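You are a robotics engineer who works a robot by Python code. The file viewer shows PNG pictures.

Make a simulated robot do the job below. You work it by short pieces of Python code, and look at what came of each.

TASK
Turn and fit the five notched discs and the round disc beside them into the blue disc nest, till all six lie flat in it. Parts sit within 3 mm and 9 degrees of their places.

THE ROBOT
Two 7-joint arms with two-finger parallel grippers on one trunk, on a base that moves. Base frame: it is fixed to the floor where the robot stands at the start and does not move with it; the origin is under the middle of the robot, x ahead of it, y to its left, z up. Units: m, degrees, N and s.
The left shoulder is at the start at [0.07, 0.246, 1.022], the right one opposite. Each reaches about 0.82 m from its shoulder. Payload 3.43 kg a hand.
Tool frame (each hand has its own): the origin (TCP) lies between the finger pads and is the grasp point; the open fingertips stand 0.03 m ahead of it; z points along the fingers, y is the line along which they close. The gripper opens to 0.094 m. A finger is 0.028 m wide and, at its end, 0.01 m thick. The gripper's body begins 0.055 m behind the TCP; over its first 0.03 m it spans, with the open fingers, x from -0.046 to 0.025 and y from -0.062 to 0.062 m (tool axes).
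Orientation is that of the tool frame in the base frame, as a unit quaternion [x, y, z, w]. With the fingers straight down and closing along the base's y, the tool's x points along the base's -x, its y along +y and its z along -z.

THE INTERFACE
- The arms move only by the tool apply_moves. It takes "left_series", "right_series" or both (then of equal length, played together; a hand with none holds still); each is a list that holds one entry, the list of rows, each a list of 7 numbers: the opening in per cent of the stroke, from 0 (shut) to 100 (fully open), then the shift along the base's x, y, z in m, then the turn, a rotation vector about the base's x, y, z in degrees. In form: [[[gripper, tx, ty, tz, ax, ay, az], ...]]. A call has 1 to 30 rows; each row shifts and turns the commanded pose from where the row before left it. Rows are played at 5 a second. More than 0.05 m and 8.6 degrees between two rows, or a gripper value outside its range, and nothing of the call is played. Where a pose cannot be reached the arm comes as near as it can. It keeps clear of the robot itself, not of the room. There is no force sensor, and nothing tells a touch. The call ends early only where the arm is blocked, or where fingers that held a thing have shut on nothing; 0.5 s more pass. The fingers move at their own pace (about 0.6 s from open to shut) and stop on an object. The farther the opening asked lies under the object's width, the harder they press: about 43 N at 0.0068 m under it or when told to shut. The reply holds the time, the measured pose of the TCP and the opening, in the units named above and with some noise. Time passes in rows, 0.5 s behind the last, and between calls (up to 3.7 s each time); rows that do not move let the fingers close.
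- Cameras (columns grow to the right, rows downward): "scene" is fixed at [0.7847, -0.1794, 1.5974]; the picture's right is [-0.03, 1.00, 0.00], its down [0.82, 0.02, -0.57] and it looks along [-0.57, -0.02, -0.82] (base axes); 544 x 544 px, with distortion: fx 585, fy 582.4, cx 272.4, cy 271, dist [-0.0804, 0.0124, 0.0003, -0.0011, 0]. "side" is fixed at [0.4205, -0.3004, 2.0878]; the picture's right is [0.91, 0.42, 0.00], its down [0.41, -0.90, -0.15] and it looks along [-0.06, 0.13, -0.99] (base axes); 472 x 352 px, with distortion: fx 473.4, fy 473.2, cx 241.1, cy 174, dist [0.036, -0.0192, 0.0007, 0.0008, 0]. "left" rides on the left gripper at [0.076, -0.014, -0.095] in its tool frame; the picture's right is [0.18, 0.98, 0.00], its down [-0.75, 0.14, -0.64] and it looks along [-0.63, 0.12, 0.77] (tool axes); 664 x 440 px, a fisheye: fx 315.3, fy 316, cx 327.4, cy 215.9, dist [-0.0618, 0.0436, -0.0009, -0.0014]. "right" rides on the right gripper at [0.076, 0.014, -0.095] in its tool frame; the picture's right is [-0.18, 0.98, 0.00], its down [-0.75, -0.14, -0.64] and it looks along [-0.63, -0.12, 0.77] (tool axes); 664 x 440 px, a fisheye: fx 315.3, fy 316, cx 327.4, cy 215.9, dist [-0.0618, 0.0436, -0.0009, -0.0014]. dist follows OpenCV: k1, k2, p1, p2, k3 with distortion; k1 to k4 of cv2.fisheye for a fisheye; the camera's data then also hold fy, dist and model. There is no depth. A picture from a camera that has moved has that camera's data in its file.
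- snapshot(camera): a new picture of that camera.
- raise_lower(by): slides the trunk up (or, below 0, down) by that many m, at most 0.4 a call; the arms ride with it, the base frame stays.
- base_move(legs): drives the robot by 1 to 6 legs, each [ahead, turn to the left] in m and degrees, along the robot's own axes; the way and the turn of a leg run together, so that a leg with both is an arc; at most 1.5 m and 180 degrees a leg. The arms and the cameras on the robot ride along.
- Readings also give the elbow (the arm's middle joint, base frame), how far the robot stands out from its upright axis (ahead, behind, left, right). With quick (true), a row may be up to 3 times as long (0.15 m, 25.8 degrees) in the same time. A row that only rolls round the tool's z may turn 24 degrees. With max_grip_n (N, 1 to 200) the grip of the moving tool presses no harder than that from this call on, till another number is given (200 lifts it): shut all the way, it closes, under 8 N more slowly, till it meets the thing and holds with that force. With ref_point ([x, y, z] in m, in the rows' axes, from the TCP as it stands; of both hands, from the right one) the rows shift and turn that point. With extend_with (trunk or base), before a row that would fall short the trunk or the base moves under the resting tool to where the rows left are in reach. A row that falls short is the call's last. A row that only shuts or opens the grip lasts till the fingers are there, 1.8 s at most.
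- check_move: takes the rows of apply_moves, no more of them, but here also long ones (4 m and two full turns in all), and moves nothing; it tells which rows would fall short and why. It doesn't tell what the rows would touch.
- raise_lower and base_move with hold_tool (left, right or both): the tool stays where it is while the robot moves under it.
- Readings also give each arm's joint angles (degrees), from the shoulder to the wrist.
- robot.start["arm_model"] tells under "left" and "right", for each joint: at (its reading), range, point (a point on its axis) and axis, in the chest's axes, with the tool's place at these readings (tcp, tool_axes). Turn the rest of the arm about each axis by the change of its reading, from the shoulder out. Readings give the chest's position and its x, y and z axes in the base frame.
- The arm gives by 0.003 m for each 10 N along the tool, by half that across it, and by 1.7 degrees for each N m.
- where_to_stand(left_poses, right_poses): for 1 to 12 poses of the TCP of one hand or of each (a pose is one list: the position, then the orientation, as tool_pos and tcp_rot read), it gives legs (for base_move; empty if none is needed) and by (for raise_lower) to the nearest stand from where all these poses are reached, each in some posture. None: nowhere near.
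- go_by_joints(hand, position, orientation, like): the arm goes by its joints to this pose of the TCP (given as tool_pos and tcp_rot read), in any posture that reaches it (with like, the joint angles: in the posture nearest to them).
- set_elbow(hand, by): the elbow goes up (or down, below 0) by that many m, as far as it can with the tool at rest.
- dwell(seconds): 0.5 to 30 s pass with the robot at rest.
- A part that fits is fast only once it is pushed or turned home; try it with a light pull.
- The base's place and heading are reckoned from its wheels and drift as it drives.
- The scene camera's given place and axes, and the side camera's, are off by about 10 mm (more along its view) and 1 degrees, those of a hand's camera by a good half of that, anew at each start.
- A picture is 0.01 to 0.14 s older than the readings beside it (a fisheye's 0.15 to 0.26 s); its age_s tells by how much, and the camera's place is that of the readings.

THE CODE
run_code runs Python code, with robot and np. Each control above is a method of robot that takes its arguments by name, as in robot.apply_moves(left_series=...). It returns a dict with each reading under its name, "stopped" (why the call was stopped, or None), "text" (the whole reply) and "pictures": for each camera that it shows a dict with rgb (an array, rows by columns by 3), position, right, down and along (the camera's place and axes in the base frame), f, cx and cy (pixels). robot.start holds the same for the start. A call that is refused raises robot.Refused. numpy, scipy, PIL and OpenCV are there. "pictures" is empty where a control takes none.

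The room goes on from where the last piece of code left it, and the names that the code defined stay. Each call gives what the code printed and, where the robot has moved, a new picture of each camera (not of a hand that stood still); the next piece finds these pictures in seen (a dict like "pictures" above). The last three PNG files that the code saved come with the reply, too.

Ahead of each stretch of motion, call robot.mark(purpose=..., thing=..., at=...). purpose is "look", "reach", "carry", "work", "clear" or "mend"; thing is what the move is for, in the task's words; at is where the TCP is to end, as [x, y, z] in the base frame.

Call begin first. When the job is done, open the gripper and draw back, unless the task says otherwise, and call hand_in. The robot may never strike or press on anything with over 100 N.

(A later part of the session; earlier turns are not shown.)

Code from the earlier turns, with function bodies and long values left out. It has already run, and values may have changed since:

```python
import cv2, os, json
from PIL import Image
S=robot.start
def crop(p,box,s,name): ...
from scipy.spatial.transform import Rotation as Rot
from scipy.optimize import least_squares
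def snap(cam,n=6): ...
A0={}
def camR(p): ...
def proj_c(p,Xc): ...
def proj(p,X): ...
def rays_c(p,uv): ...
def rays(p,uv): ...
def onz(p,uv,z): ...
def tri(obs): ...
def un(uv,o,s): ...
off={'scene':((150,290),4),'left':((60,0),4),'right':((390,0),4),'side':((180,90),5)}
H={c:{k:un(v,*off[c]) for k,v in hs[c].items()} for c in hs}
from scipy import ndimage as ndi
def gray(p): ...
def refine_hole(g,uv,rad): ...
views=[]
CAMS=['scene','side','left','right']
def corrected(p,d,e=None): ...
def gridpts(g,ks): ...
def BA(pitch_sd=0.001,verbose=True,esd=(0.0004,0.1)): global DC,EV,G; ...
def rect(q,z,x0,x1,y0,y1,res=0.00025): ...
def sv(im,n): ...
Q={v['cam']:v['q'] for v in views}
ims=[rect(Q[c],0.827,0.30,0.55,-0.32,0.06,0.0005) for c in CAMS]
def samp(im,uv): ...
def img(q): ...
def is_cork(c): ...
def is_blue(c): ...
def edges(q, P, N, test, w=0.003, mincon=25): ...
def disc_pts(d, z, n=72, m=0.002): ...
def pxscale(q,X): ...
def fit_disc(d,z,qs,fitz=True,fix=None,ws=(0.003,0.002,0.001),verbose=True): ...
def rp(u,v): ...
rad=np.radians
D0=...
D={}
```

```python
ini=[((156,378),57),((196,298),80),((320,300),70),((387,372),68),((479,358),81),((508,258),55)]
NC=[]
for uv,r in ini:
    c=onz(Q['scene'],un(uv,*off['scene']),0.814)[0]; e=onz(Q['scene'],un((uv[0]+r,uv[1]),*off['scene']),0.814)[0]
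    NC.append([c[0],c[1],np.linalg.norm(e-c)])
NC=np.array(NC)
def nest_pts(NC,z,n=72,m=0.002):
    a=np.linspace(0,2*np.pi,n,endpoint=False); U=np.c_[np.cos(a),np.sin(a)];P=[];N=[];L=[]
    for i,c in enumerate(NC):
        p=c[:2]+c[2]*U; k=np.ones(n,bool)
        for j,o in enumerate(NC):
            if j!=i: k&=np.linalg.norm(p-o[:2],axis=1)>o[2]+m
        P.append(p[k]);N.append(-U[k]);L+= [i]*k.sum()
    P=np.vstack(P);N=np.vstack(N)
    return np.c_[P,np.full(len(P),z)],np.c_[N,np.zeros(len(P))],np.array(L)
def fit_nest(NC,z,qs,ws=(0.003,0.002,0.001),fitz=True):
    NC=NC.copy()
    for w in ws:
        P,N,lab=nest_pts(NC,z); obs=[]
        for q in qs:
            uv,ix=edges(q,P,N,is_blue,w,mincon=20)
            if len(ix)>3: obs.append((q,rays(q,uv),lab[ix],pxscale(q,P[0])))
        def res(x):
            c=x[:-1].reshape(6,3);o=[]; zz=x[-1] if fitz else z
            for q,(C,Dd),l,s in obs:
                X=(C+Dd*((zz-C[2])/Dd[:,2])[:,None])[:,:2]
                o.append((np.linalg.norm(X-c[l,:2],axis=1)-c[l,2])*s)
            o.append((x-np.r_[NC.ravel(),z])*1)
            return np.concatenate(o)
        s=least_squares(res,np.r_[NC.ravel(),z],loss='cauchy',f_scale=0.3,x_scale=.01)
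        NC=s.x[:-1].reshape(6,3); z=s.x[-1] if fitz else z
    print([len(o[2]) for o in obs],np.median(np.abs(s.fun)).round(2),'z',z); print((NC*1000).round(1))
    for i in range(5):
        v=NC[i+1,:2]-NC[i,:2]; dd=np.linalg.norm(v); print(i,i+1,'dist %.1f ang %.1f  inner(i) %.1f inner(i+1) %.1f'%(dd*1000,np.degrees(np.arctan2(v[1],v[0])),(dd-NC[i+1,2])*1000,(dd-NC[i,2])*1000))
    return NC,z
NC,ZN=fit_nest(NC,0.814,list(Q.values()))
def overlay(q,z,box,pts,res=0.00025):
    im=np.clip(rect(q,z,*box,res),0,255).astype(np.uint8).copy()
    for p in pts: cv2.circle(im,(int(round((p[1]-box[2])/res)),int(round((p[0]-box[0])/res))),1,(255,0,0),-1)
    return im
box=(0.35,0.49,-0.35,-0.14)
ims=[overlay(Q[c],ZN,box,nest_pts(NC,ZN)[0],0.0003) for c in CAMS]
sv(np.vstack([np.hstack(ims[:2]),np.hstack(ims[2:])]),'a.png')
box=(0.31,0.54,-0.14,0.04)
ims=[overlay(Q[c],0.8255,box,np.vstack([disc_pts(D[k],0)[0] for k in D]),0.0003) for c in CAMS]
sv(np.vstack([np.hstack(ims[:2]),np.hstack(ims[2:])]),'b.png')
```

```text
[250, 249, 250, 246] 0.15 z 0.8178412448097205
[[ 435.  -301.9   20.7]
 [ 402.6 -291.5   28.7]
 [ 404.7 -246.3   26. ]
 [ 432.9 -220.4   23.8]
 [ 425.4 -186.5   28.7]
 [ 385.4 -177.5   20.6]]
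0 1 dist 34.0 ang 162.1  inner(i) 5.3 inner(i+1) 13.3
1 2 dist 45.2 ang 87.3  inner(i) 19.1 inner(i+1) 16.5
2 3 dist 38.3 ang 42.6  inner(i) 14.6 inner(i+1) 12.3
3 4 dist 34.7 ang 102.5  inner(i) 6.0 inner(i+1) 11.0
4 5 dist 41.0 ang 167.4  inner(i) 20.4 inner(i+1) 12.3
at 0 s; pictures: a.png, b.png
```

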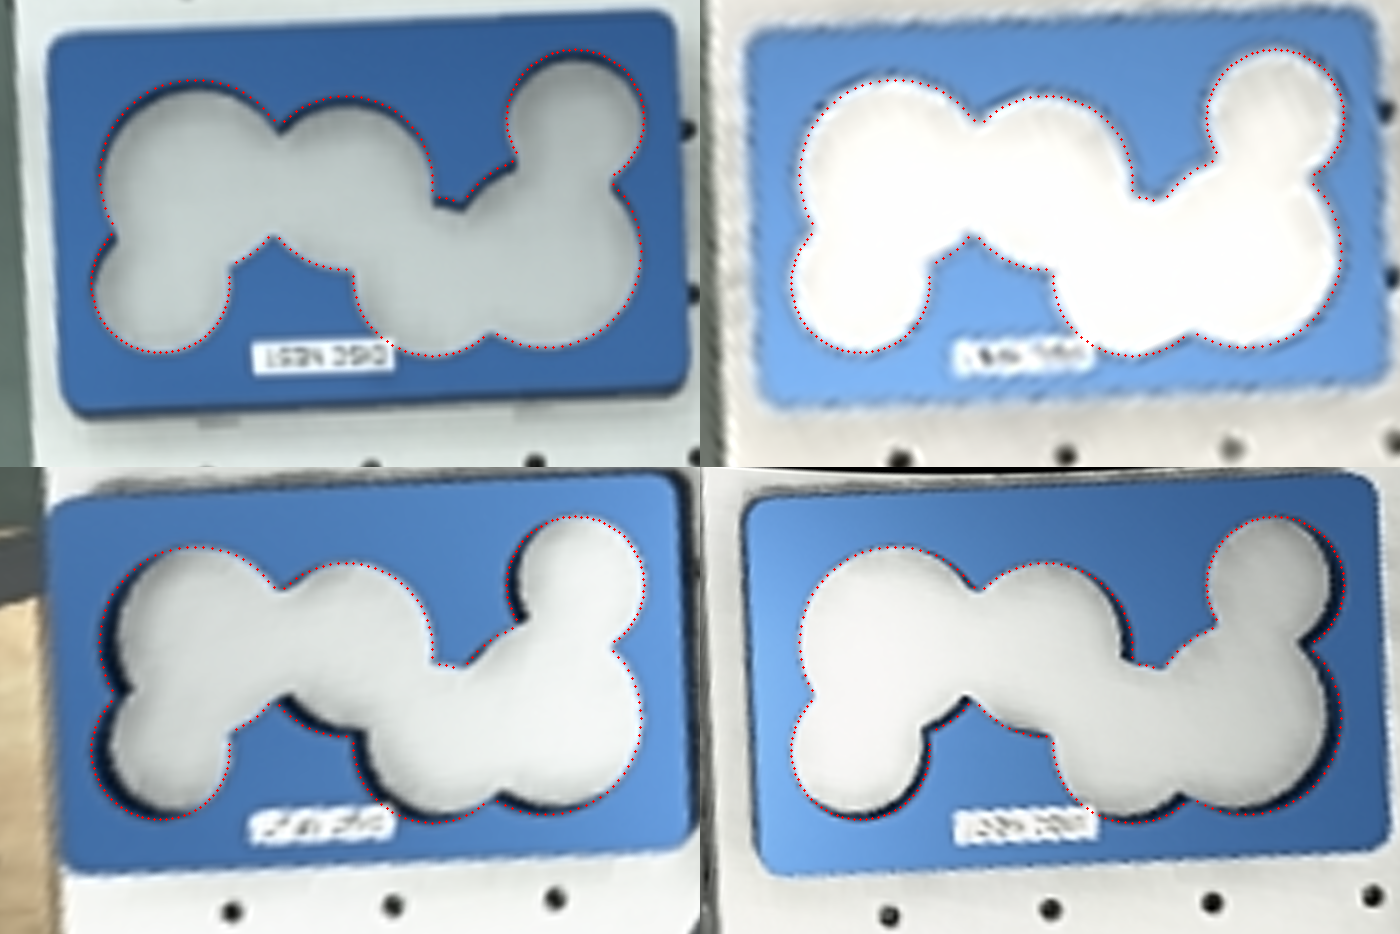

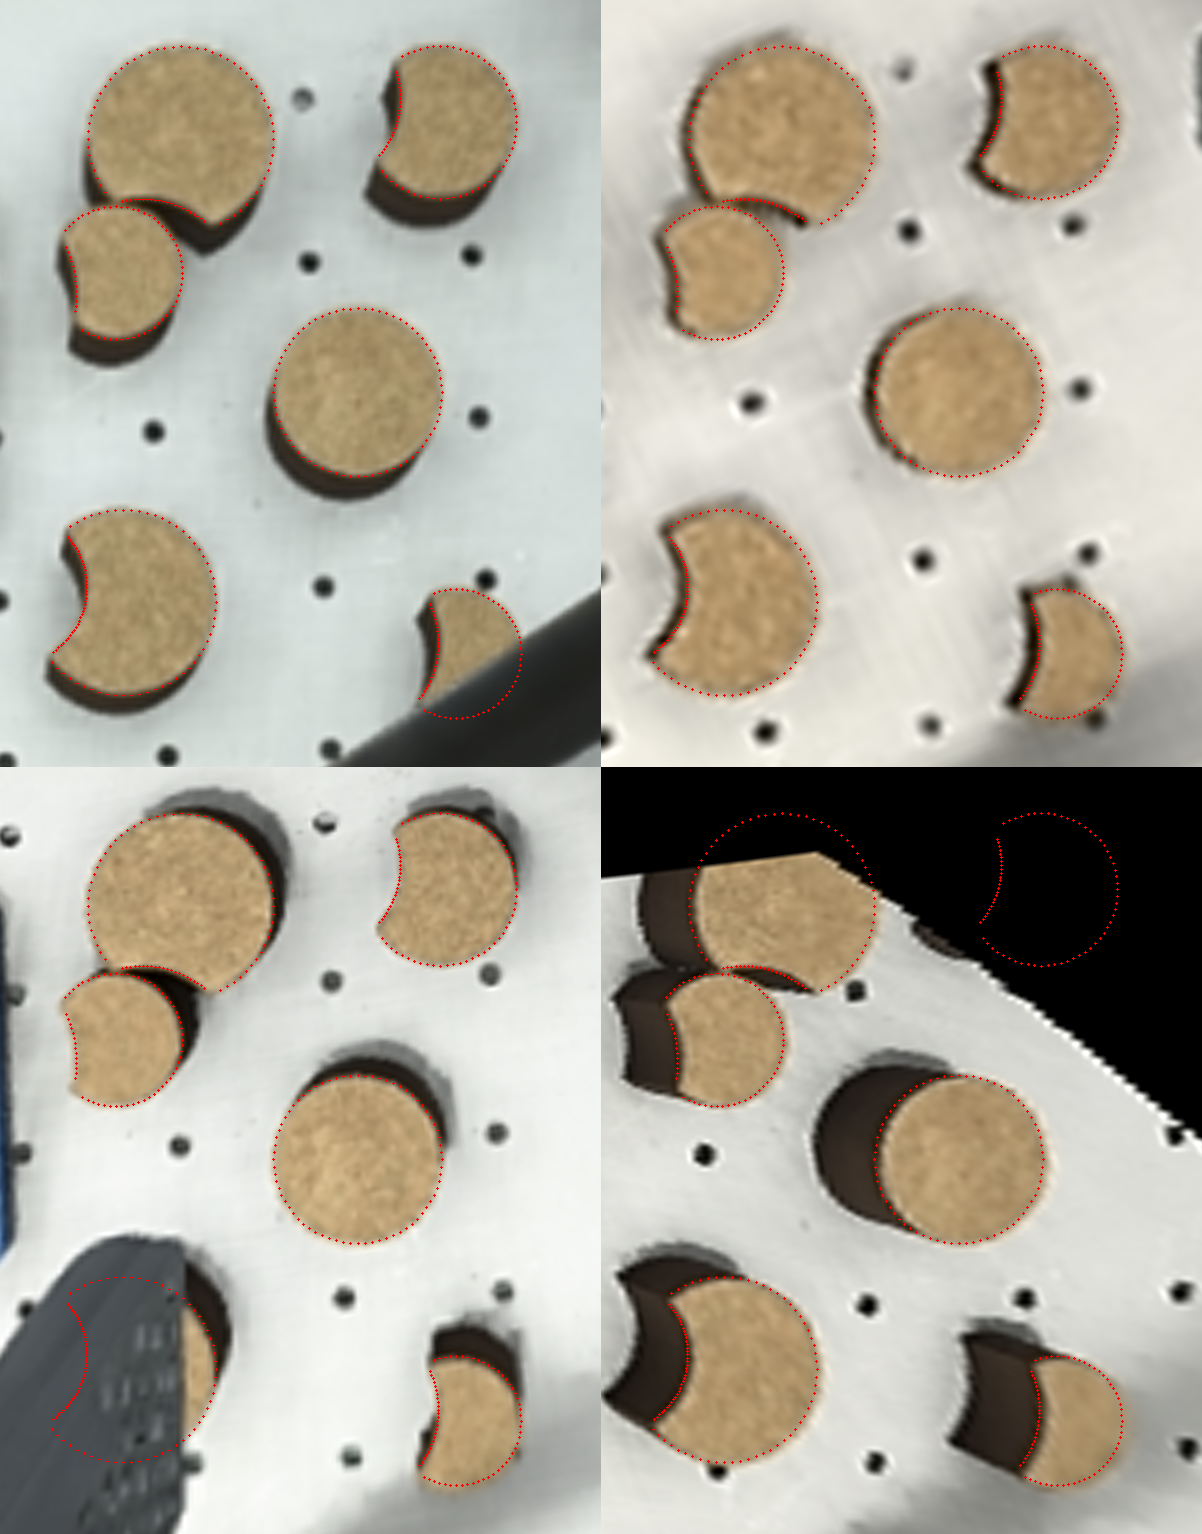

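```python
crop(A0['side'],(220,0,472,240),5,'a.png')
crop(A0['scene'],(300,250,544,544),4,'b.png')
im=np.vstack([A0['left']['rgb'],A0['right']['rgb']]); crop(im,(0,0,664,880),2,'c.png')
```

```text
at 0 s; pictures: a.png, b.png, c.png
```

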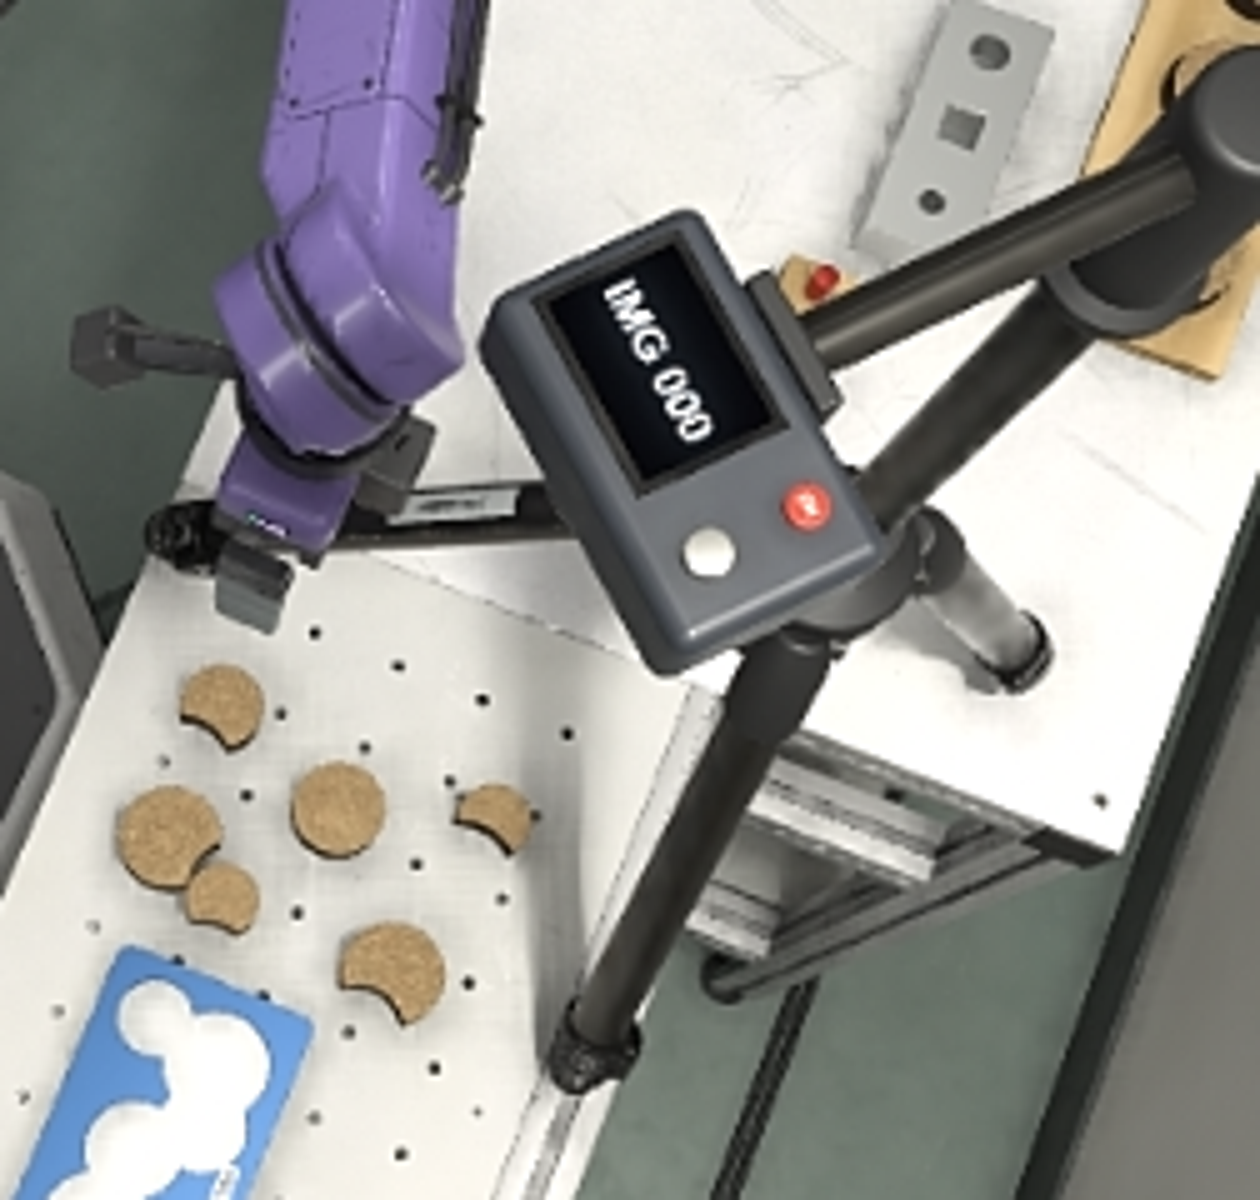

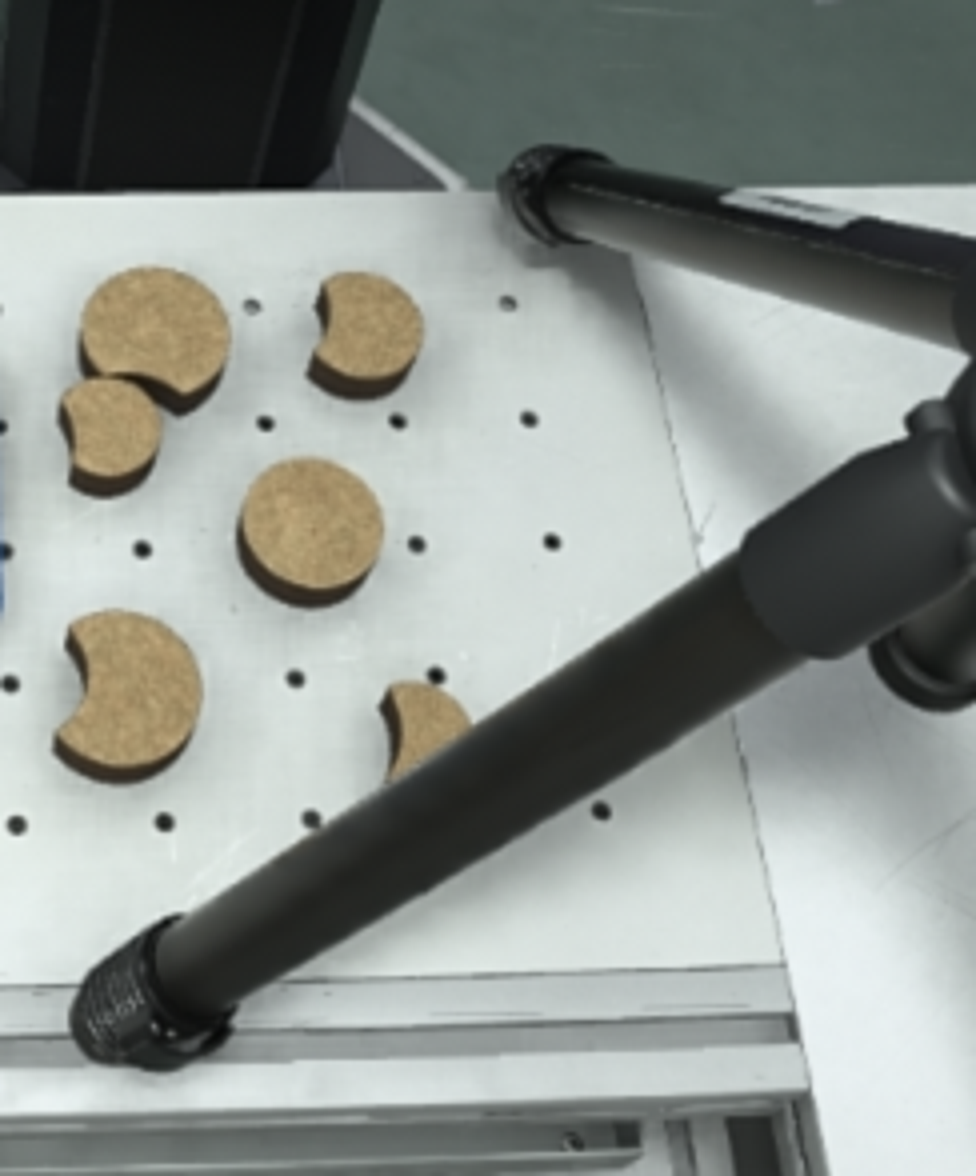

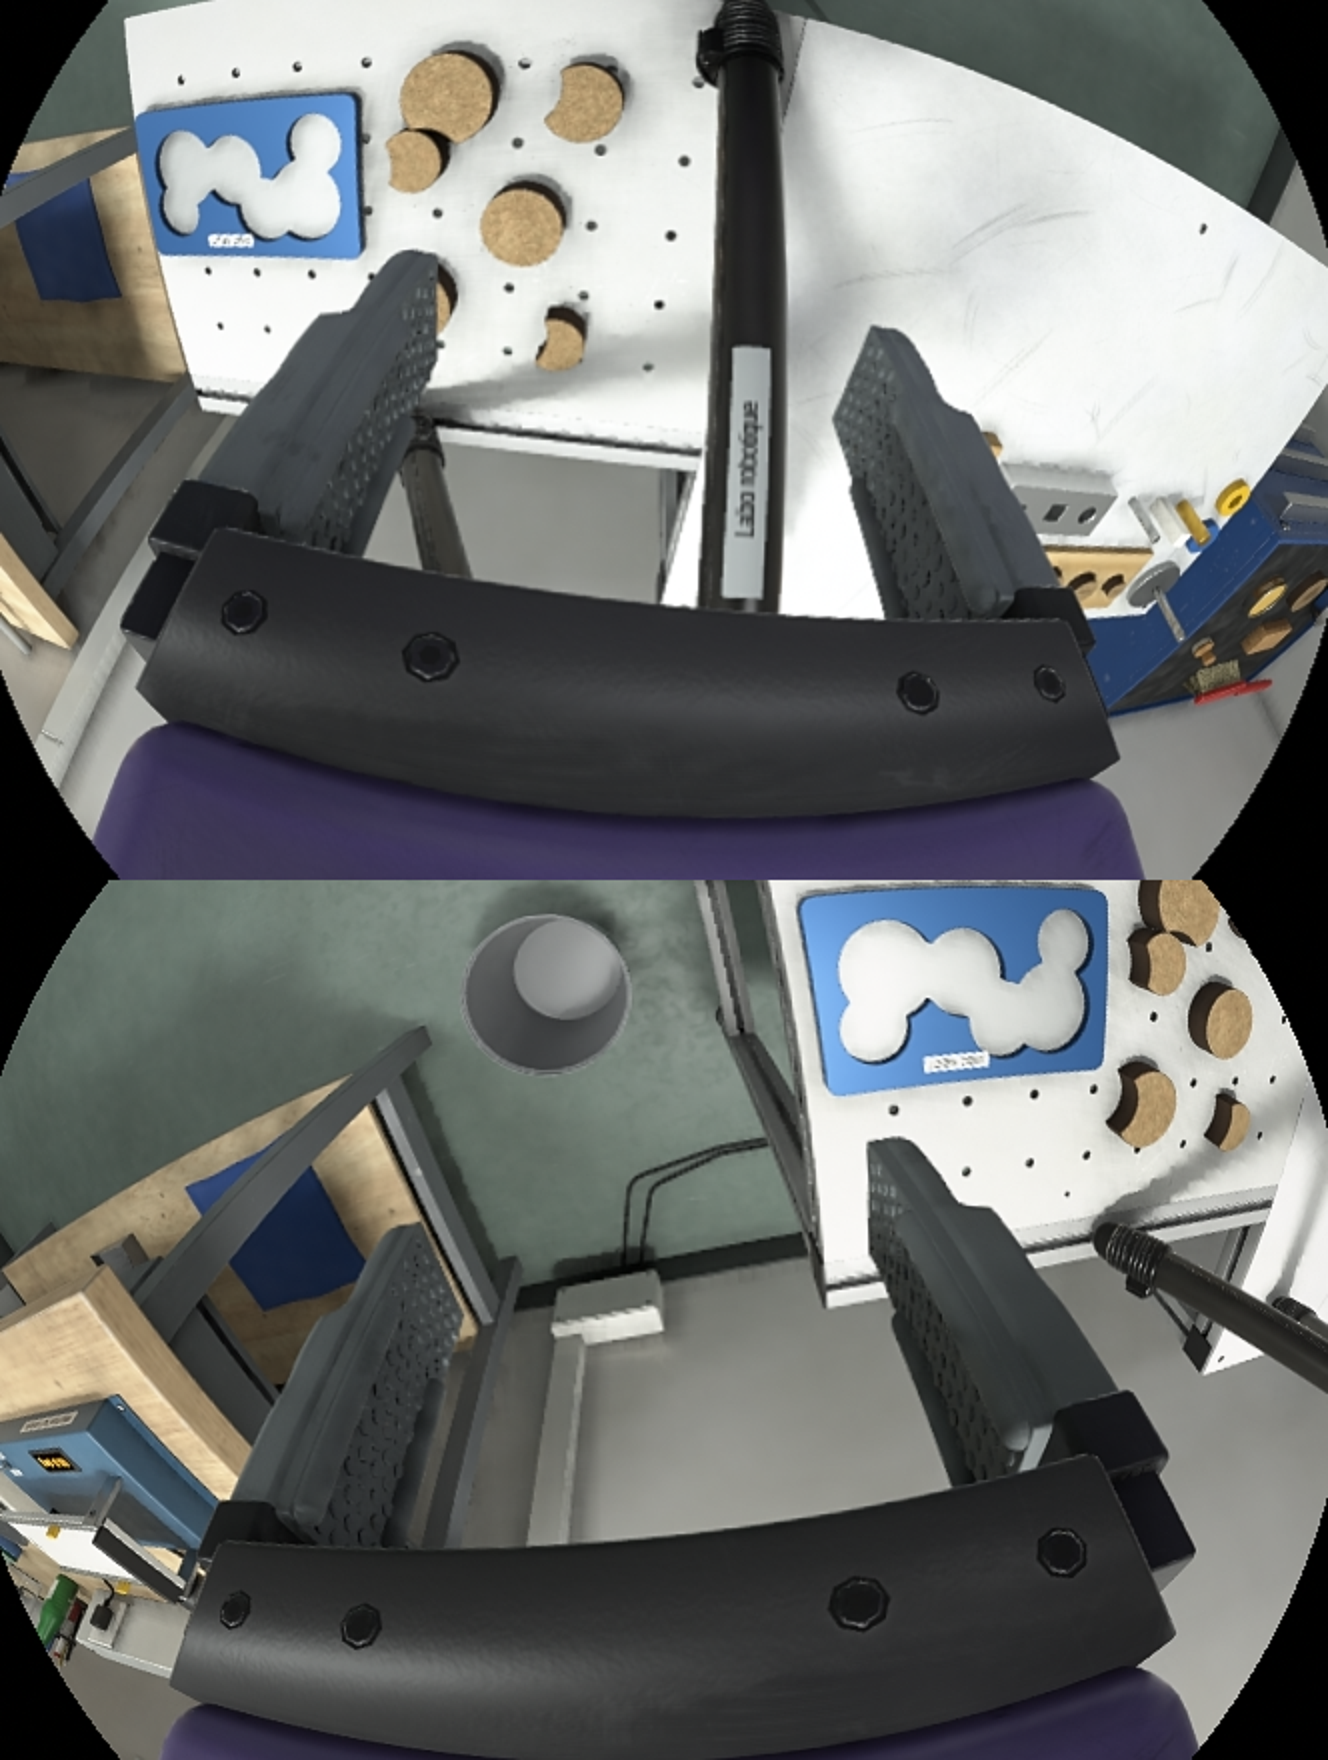

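```python
sd_=lambda uv:un(uv,(220,0),5); sc_=lambda uv:un(uv,(300,250),4); lf_=lambda uv:un(uv,(0,0),2); rt_=lambda uv:un(uv,(0,-440),2)
def line_from(obs):
    Ns=[];bs=[]
    for q,a,b in obs:
        C,d=rays(q,np.array([a,b])); n=np.cross(d[0],d[1]); n/=np.linalg.norm(n); Ns.append(n); bs.append(n@C)
    Ns=np.array(Ns);bs=np.array(bs)
    def at(z):
        xy=np.linalg.lstsq(Ns[:,:2],bs-Ns[:,2]*z,rcond=None)[0]; return np.r_[xy,z]
    return at
L1=line_from([(Q['side'],sd_((606,1020)),sd_((790,670))),(Q['scene'],sc_((195,968)),sc_((775,607))),(Q['right'],rt_((1115,1243)),rt_((1320,1362))),(Q['left'],lf_((422,450)),lf_((444,570)))])
L2=line_from([(Q['side'],sd_((190,535)),sd_((550,512))),(Q['scene'],sc_((570,198)),sc_((960,290))),(Q['left'],lf_((750,70)),lf_((740,590)))])
for z in [.81,.85,.9,.95,1.0,1.05,1.1]: print(z,L1(z).round(3),L2(z).round(3))
print('left stalk',tri([(Q['side'],sd_((105,345))),(Q['scene'],(465,96))]))
print('left front box',tri([(Q['side'],sd_((400,455))),(Q['scene'],(497,200))]))
for z in [1.0,1.1,1.2,1.3,1.4,1.5]:
    print(z,'column top',onz(Q['side'],sd_((1240,110)),z).round(3),'hub',onz(Q['side'],sd_((850,560)),z).round(3),'cam corners',onz(Q['side'],np.array([sd_(u) for u in [(485,320),(690,210),(880,550),(670,670)]]),z)[:,:2].round(3).tolist())
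crop(A0['scene'],(0,0,300,310),4,'a.png'); crop(A0['scene'],(390,20,544,270),4,'b.png'); crop(A0['side'],(70,100,290,352),5,'c.png')
```

```text
0.81 [ 0.602 -0.11   0.81 ] [0.275 0.071 0.81 ]
0.85 [ 0.598 -0.093  0.85 ] [0.304 0.073 0.85 ]
0.9 [ 0.593 -0.072  0.9  ] [0.341 0.075 0.9  ]
0.95 [ 0.587 -0.051  0.95 ] [0.378 0.078 0.95 ]
1.0 [ 0.582 -0.03   1.   ] [0.415 0.081 1.   ]
1.05 [ 0.577 -0.009  1.05 ] [0.452 0.083 1.05 ]
1.1 [0.572 0.012 1.1  ] [0.489 0.086 1.1  ]
left stalk (array([0.26476637, 0.01803098, 1.19673763]), [0.0027, 0.0027])
left front box (array([0.38776379, 0.03652057, 1.16775497]), [0.0025, 0.0025])
1.0 column top [[0.68  0.429 1.   ]] hub [[0.597 0.142 1.   ]] cam corners [[0.392, 0.179], [0.46, 0.272], [0.607, 0.152], [0.541, 0.057]]
1.1 column top [[0.656 0.362 1.1  ]] hub [[0.58  0.102 1.1  ]] cam corners [[0.395, 0.135], [0.456, 0.22], [0.59, 0.111], [0.529, 0.025]]
1.2 column top [[0.632 0.296 1.2  ]] hub [[0.564 0.062 1.2  ]] cam corners [[0.397, 0.092], [0.452, 0.168], [0.573, 0.07], [0.518, -0.008]]
1.3 column top [[0.608 0.23  1.3  ]] hub [[0.548 0.021 1.3  ]] cam corners [[0.399, 0.048], [0.448, 0.116], [0.555, 0.029], [0.507, -0.04]]
1.4 column top [[0.584 0.163 1.4  ]] hub [[ 0.531 -0.019  1.4  ]] cam corners [[0.402, 0.005], [0.445, 0.063], [0.538, -0.012], [0.496, -0.072]]
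1.5 column top [[0.56  0.097 1.5  ]] hub [[ 0.515 -0.059  1.5  ]] cam corners [[0.404, -0.039], [0.441, 0.011], [0.521, -0.053], [0.485, -0.105]]
at 0 s; pictures: a.png, b.png, c.png
```

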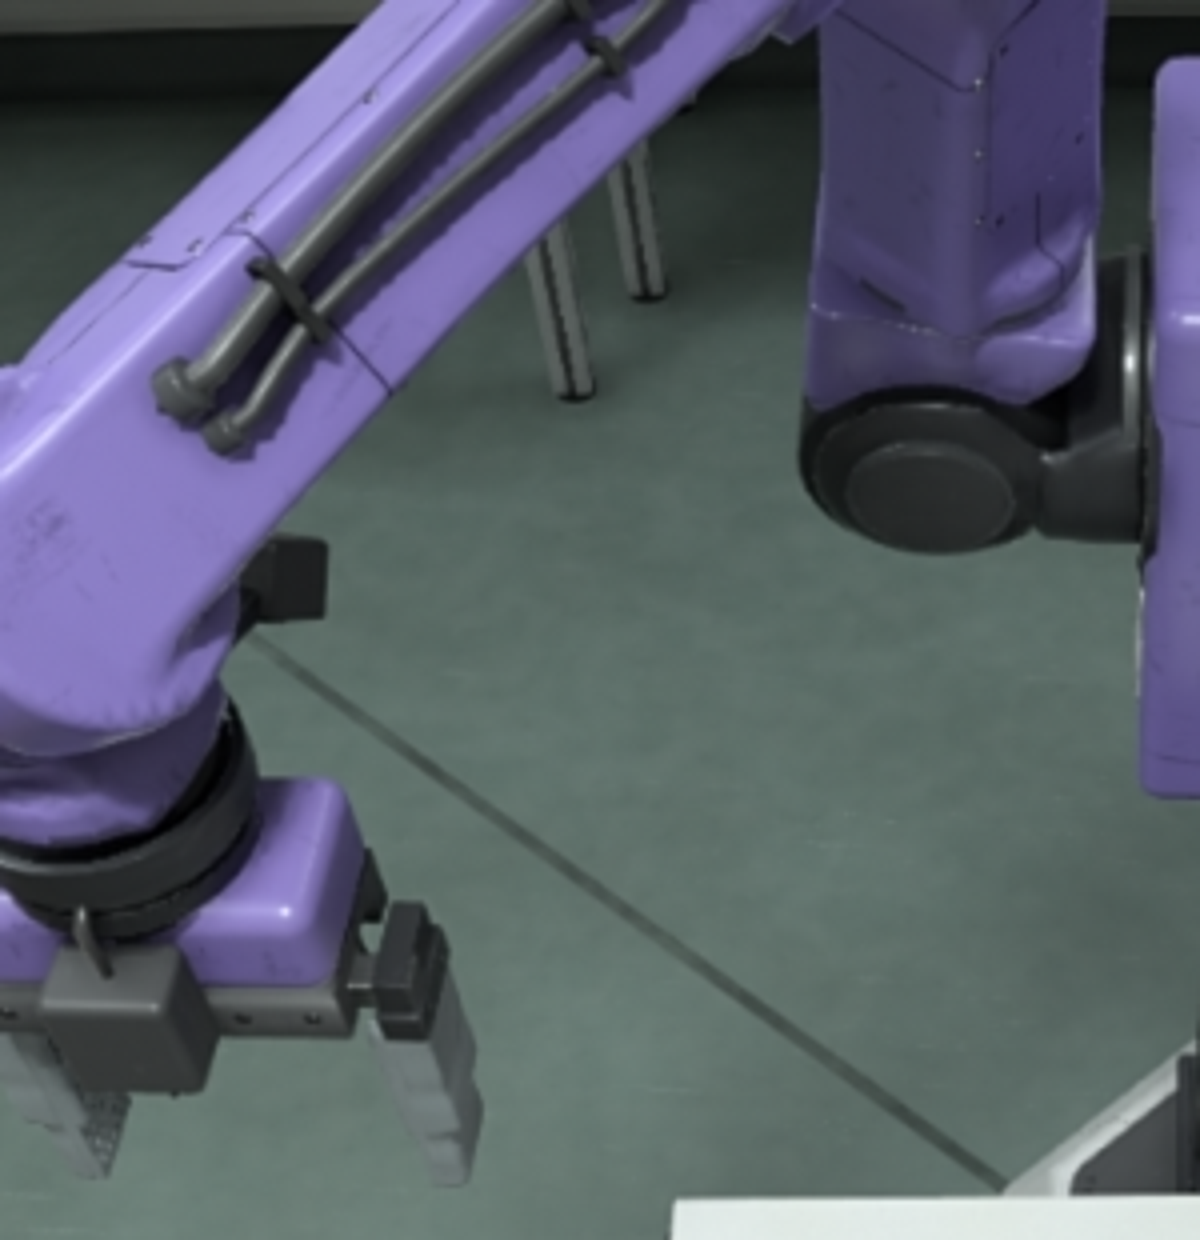

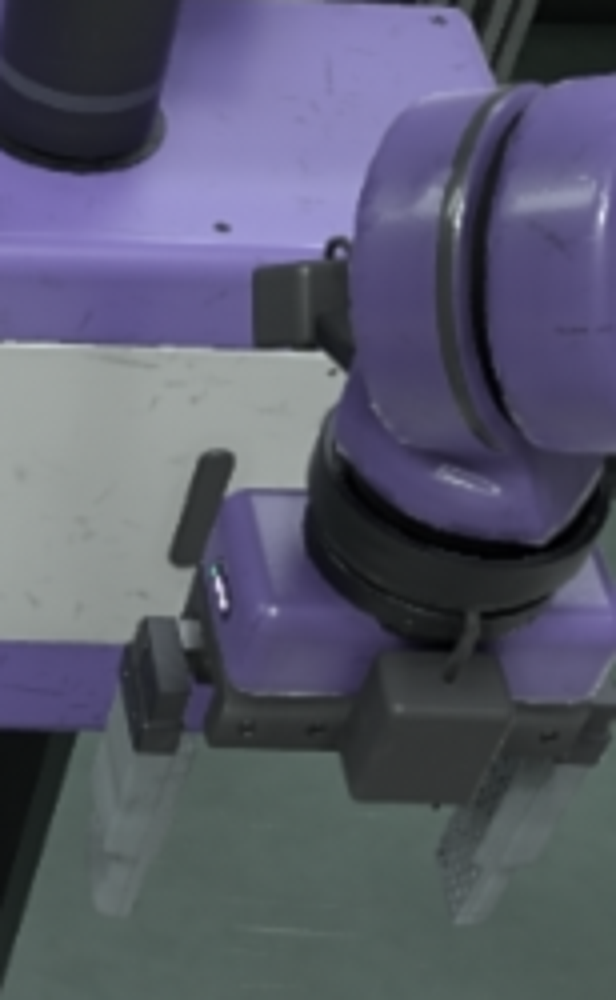

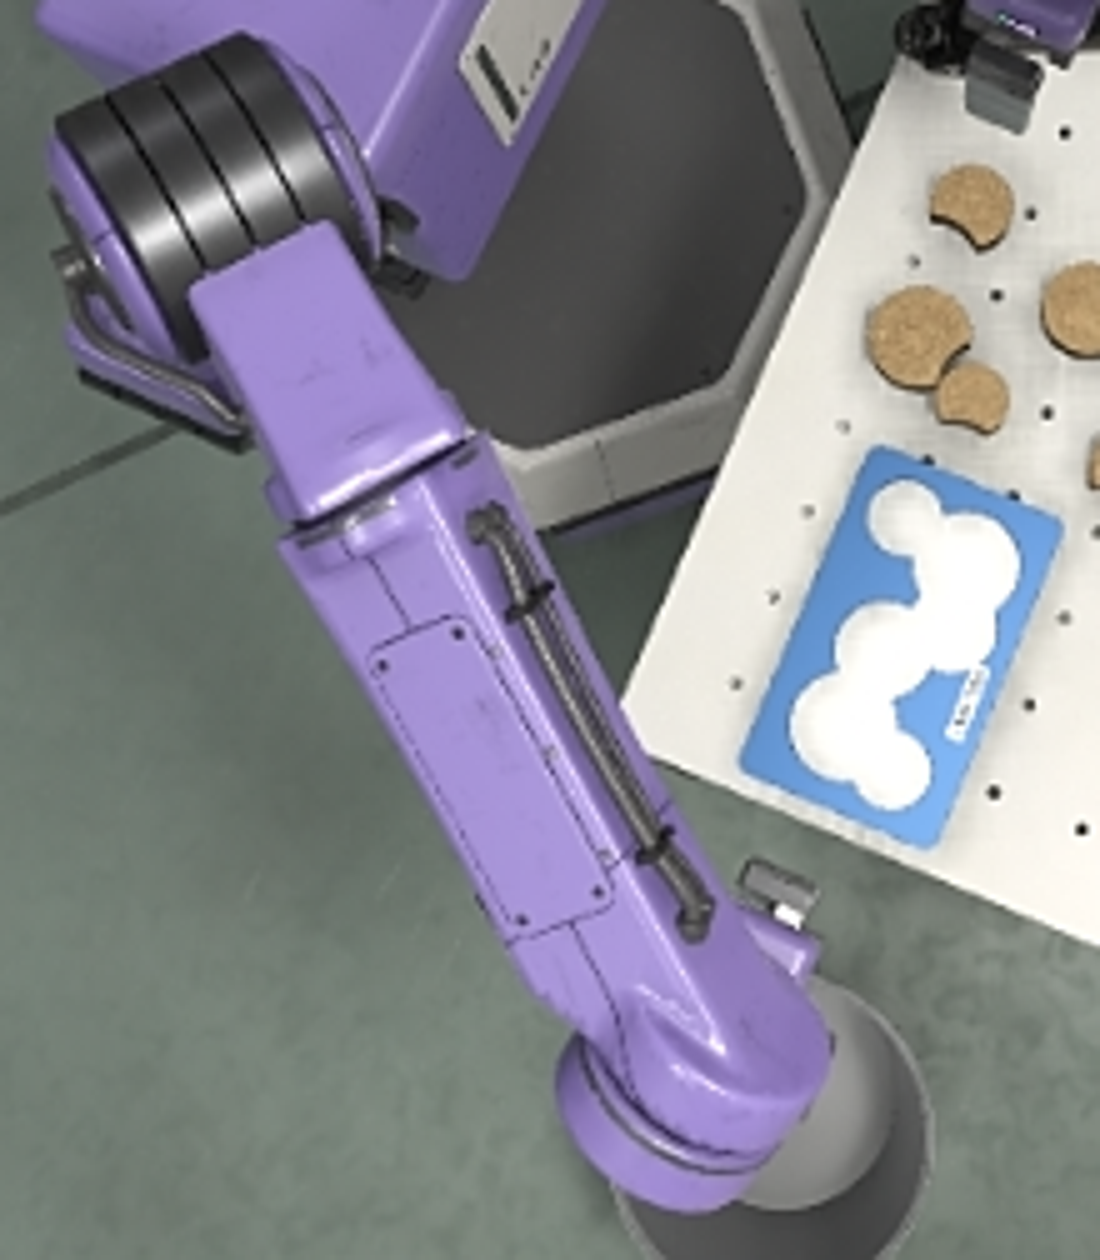

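```python
def gam(p,g=0.6): return (255*(np.clip(img(p),0,255)/255)**g).astype(np.uint8)
crop(gam(A0['right']),(100,150,270,350),6,'a.png'); crop(gam(A0['right']),(410,110,580,310),6,'b.png')
def toolpose(r,h='right'): return np.array(r[h+'_tool_pos'],float),Rot.from_quat(r[h+'_tcp_rot']).as_matrix()
t,Rt=toolpose(S)
for nm,q in [('nom',A0['right']),('cor',Q['right'])]:
  for sy in(-1,1):
    P=np.array([[x,sy*.0471,.03] for x in(.014,-.014)]); uv=proj(q,t+P@Rt.T)
    print(nm,sy,((uv-(np.array([100,150]) if sy<0 else np.array([410,110]))+.5)*6).round())
print(Rt.T@(A0['right']['position']-t), Rt.T@camR(A0['right']))
```

```text
nom -1 [[760.  83.]
 [873. 354.]]
nom 1 [[104. 123.]
 [110. 429.]]
cor -1 [[753.  61.]
 [871. 343.]]
cor 1 [[141.  89.]
 [145. 408.]]
[ 0.0761  0.0138 -0.095 ] [[-0.18534522 -0.7531312  -0.63122146]
 [ 0.98267294 -0.14138205 -0.11985413]
 [ 0.00102251 -0.64249864  0.76628614]]
at 0 s; pictures: a.png, b.png
```

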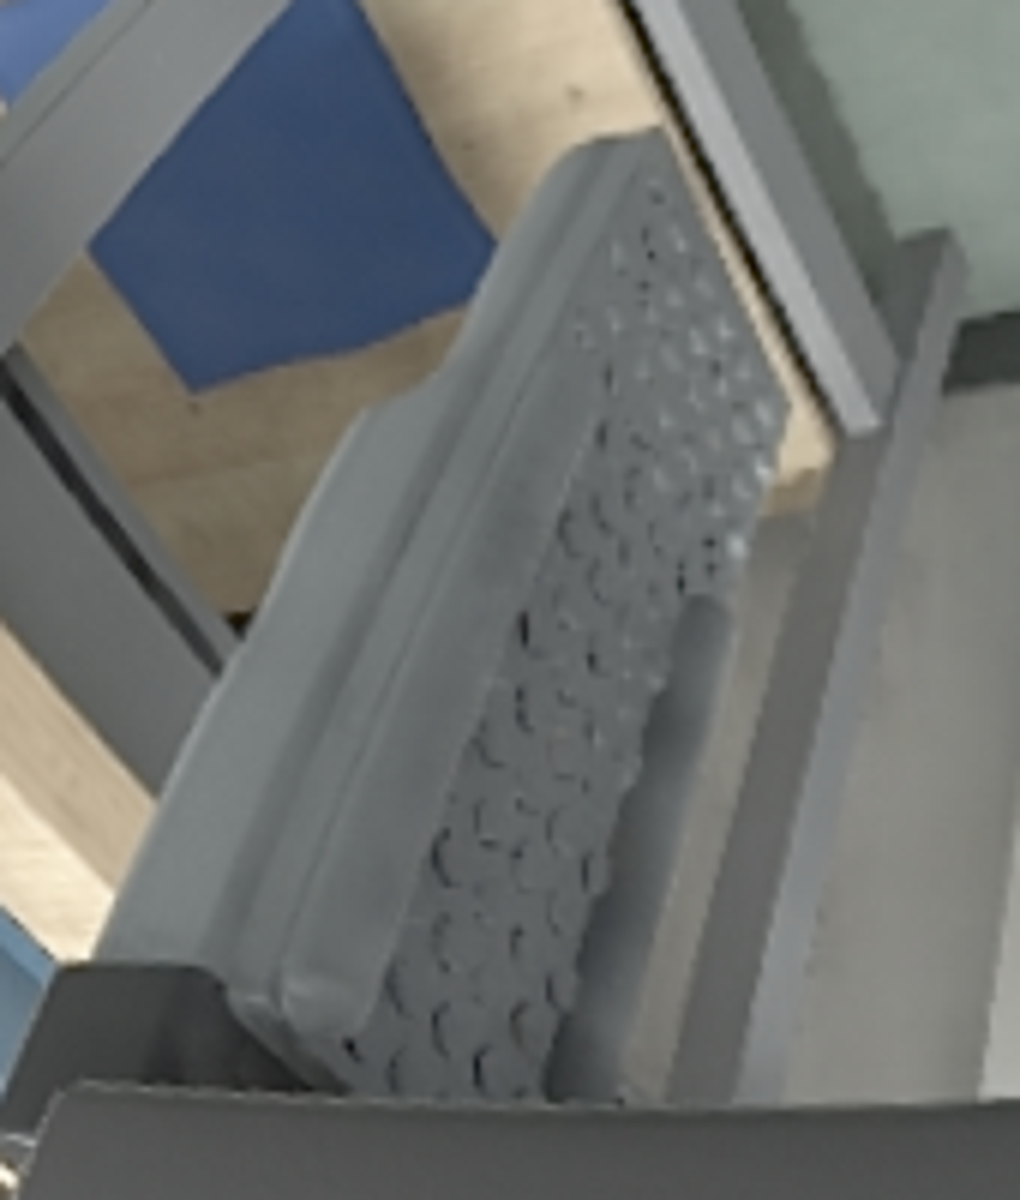

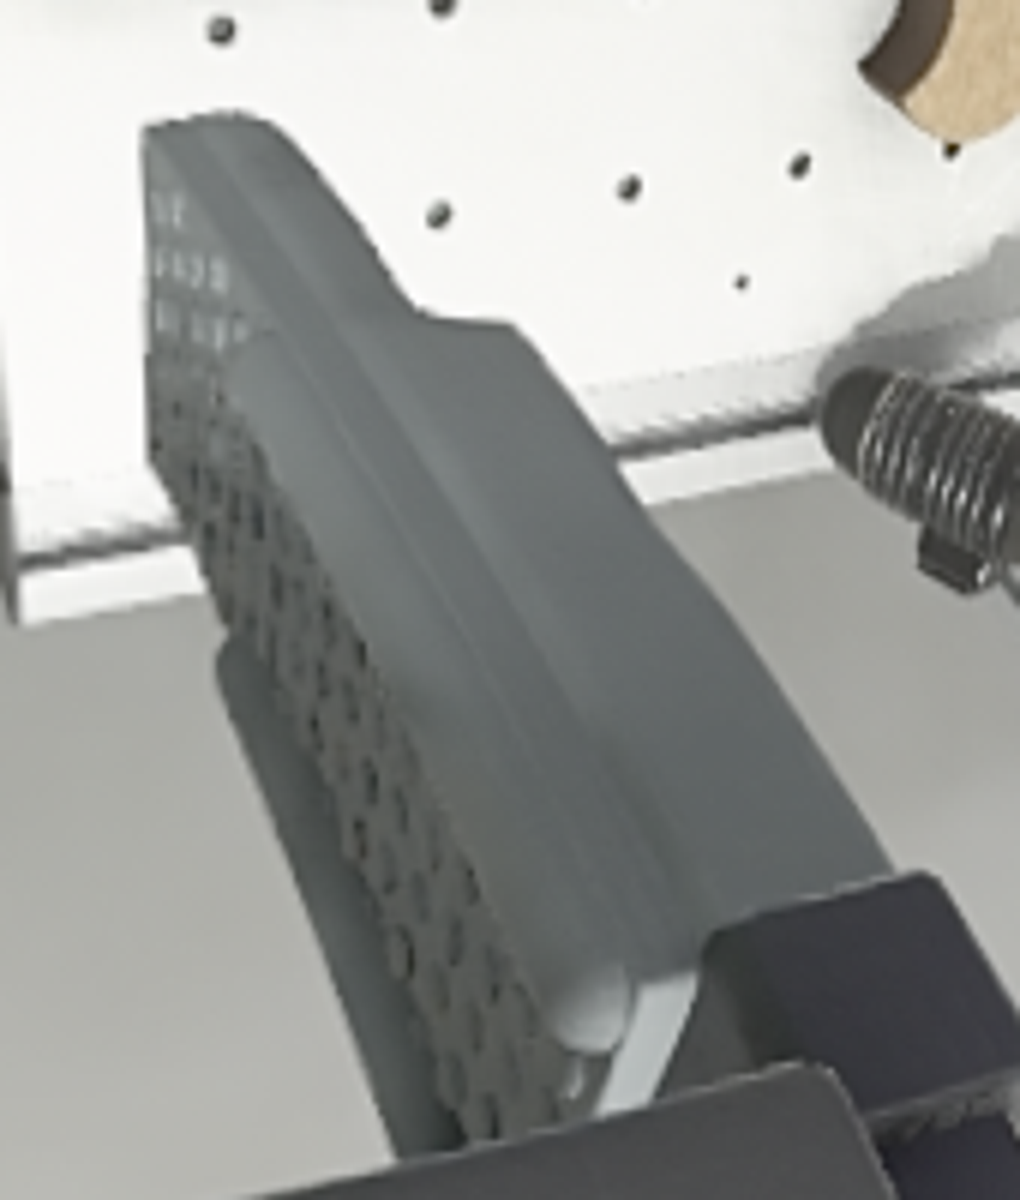

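```python
FT={(-1,1):un((663,125),(100,150),6),(-1,-1):un((791,405),(100,150),6),(1,1):un((143,128),(410,110),6),(1,-1):un((151,460),(410,110),6)}
def ontoolplane(q,uv,t,Rt,ax,val):
    C,d=rays(q,uv); C=Rt.T@(C-t); d=d@Rt
    return C+d*((val-C[ax])/d[:,ax])[:,None]
for nm,q in [('nom',A0['right']),('cor',Q['right'])]:
    for k,uv in FT.items(): print(nm,k,(ontoolplane(q,uv,t,Rt,1,k[0]*.0471)*1000).round(1))
for k,uv in [((1,-1),(432,1183)),((-1,-1),(106,1176)),((-1,1),(130,1098))]:
    X,e=tri([(Q['right'],FT[k]),(Q['scene'],un(uv,(0,0),4))]); print(k,(Rt.T@(X-t)*1000).round(1),e, (ontoolplane(Q['scene'],un(uv,(0,0),4),t,Rt,0,k[1]*.014)*1000).round(1))
crop(gam(A0['left']),(80,110,250,310),6,'a.png'); crop(gam(A0['left']),(390,140,560,340),6,'b.png')
tl,Rl=toolpose(S,'left')
for k,uv in [((-1,-1),(127,915)),((1,-1),(455,923)),((1,1),(437,850))]:
    print('left',k,(ontoolplane(Q['scene'],un(uv,(390,20),4),tl,Rl,0,k[1]*.014)*1000).round(1))
```

```text
nom (-1, 1) [[ 21.  -47.1  12.8]]
nom (-1, -1) [[ -5.2 -47.1  12.9]]
nom (1, 1) [[18.6 47.1 19.3]]
nom (1, -1) [[-8.3 47.1 17.3]]
cor (-1, 1) [[ 19.  -47.1  13. ]]
cor (-1, -1) [[ -6.2 -47.1  12.9]]
cor (1, 1) [[10.9 47.1 29.8]]
cor (1, -1) [[-17.8  47.1  28. ]]
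(1, -1) [-12.   44.2  19.9] [0.0006, 0.0006] [[-14.   44.6  17. ]]
(-1, -1) [-12.4 -51.8  21. ] [0.0001, 0.0001] [[-14.  -50.5  18.4]]
(-1, 1) [ 14.9 -51.7  21. ] [0.0001, 0.0001] [[ 14.  -51.2  19.6]]
left (-1, -1) [[-14.  -52.6  16.6]]
left (1, -1) [[-14.   42.9  16.5]]
left (1, 1) [[14.  43.8 17.8]]
at 0 s; pictures: a.png, b.png
```

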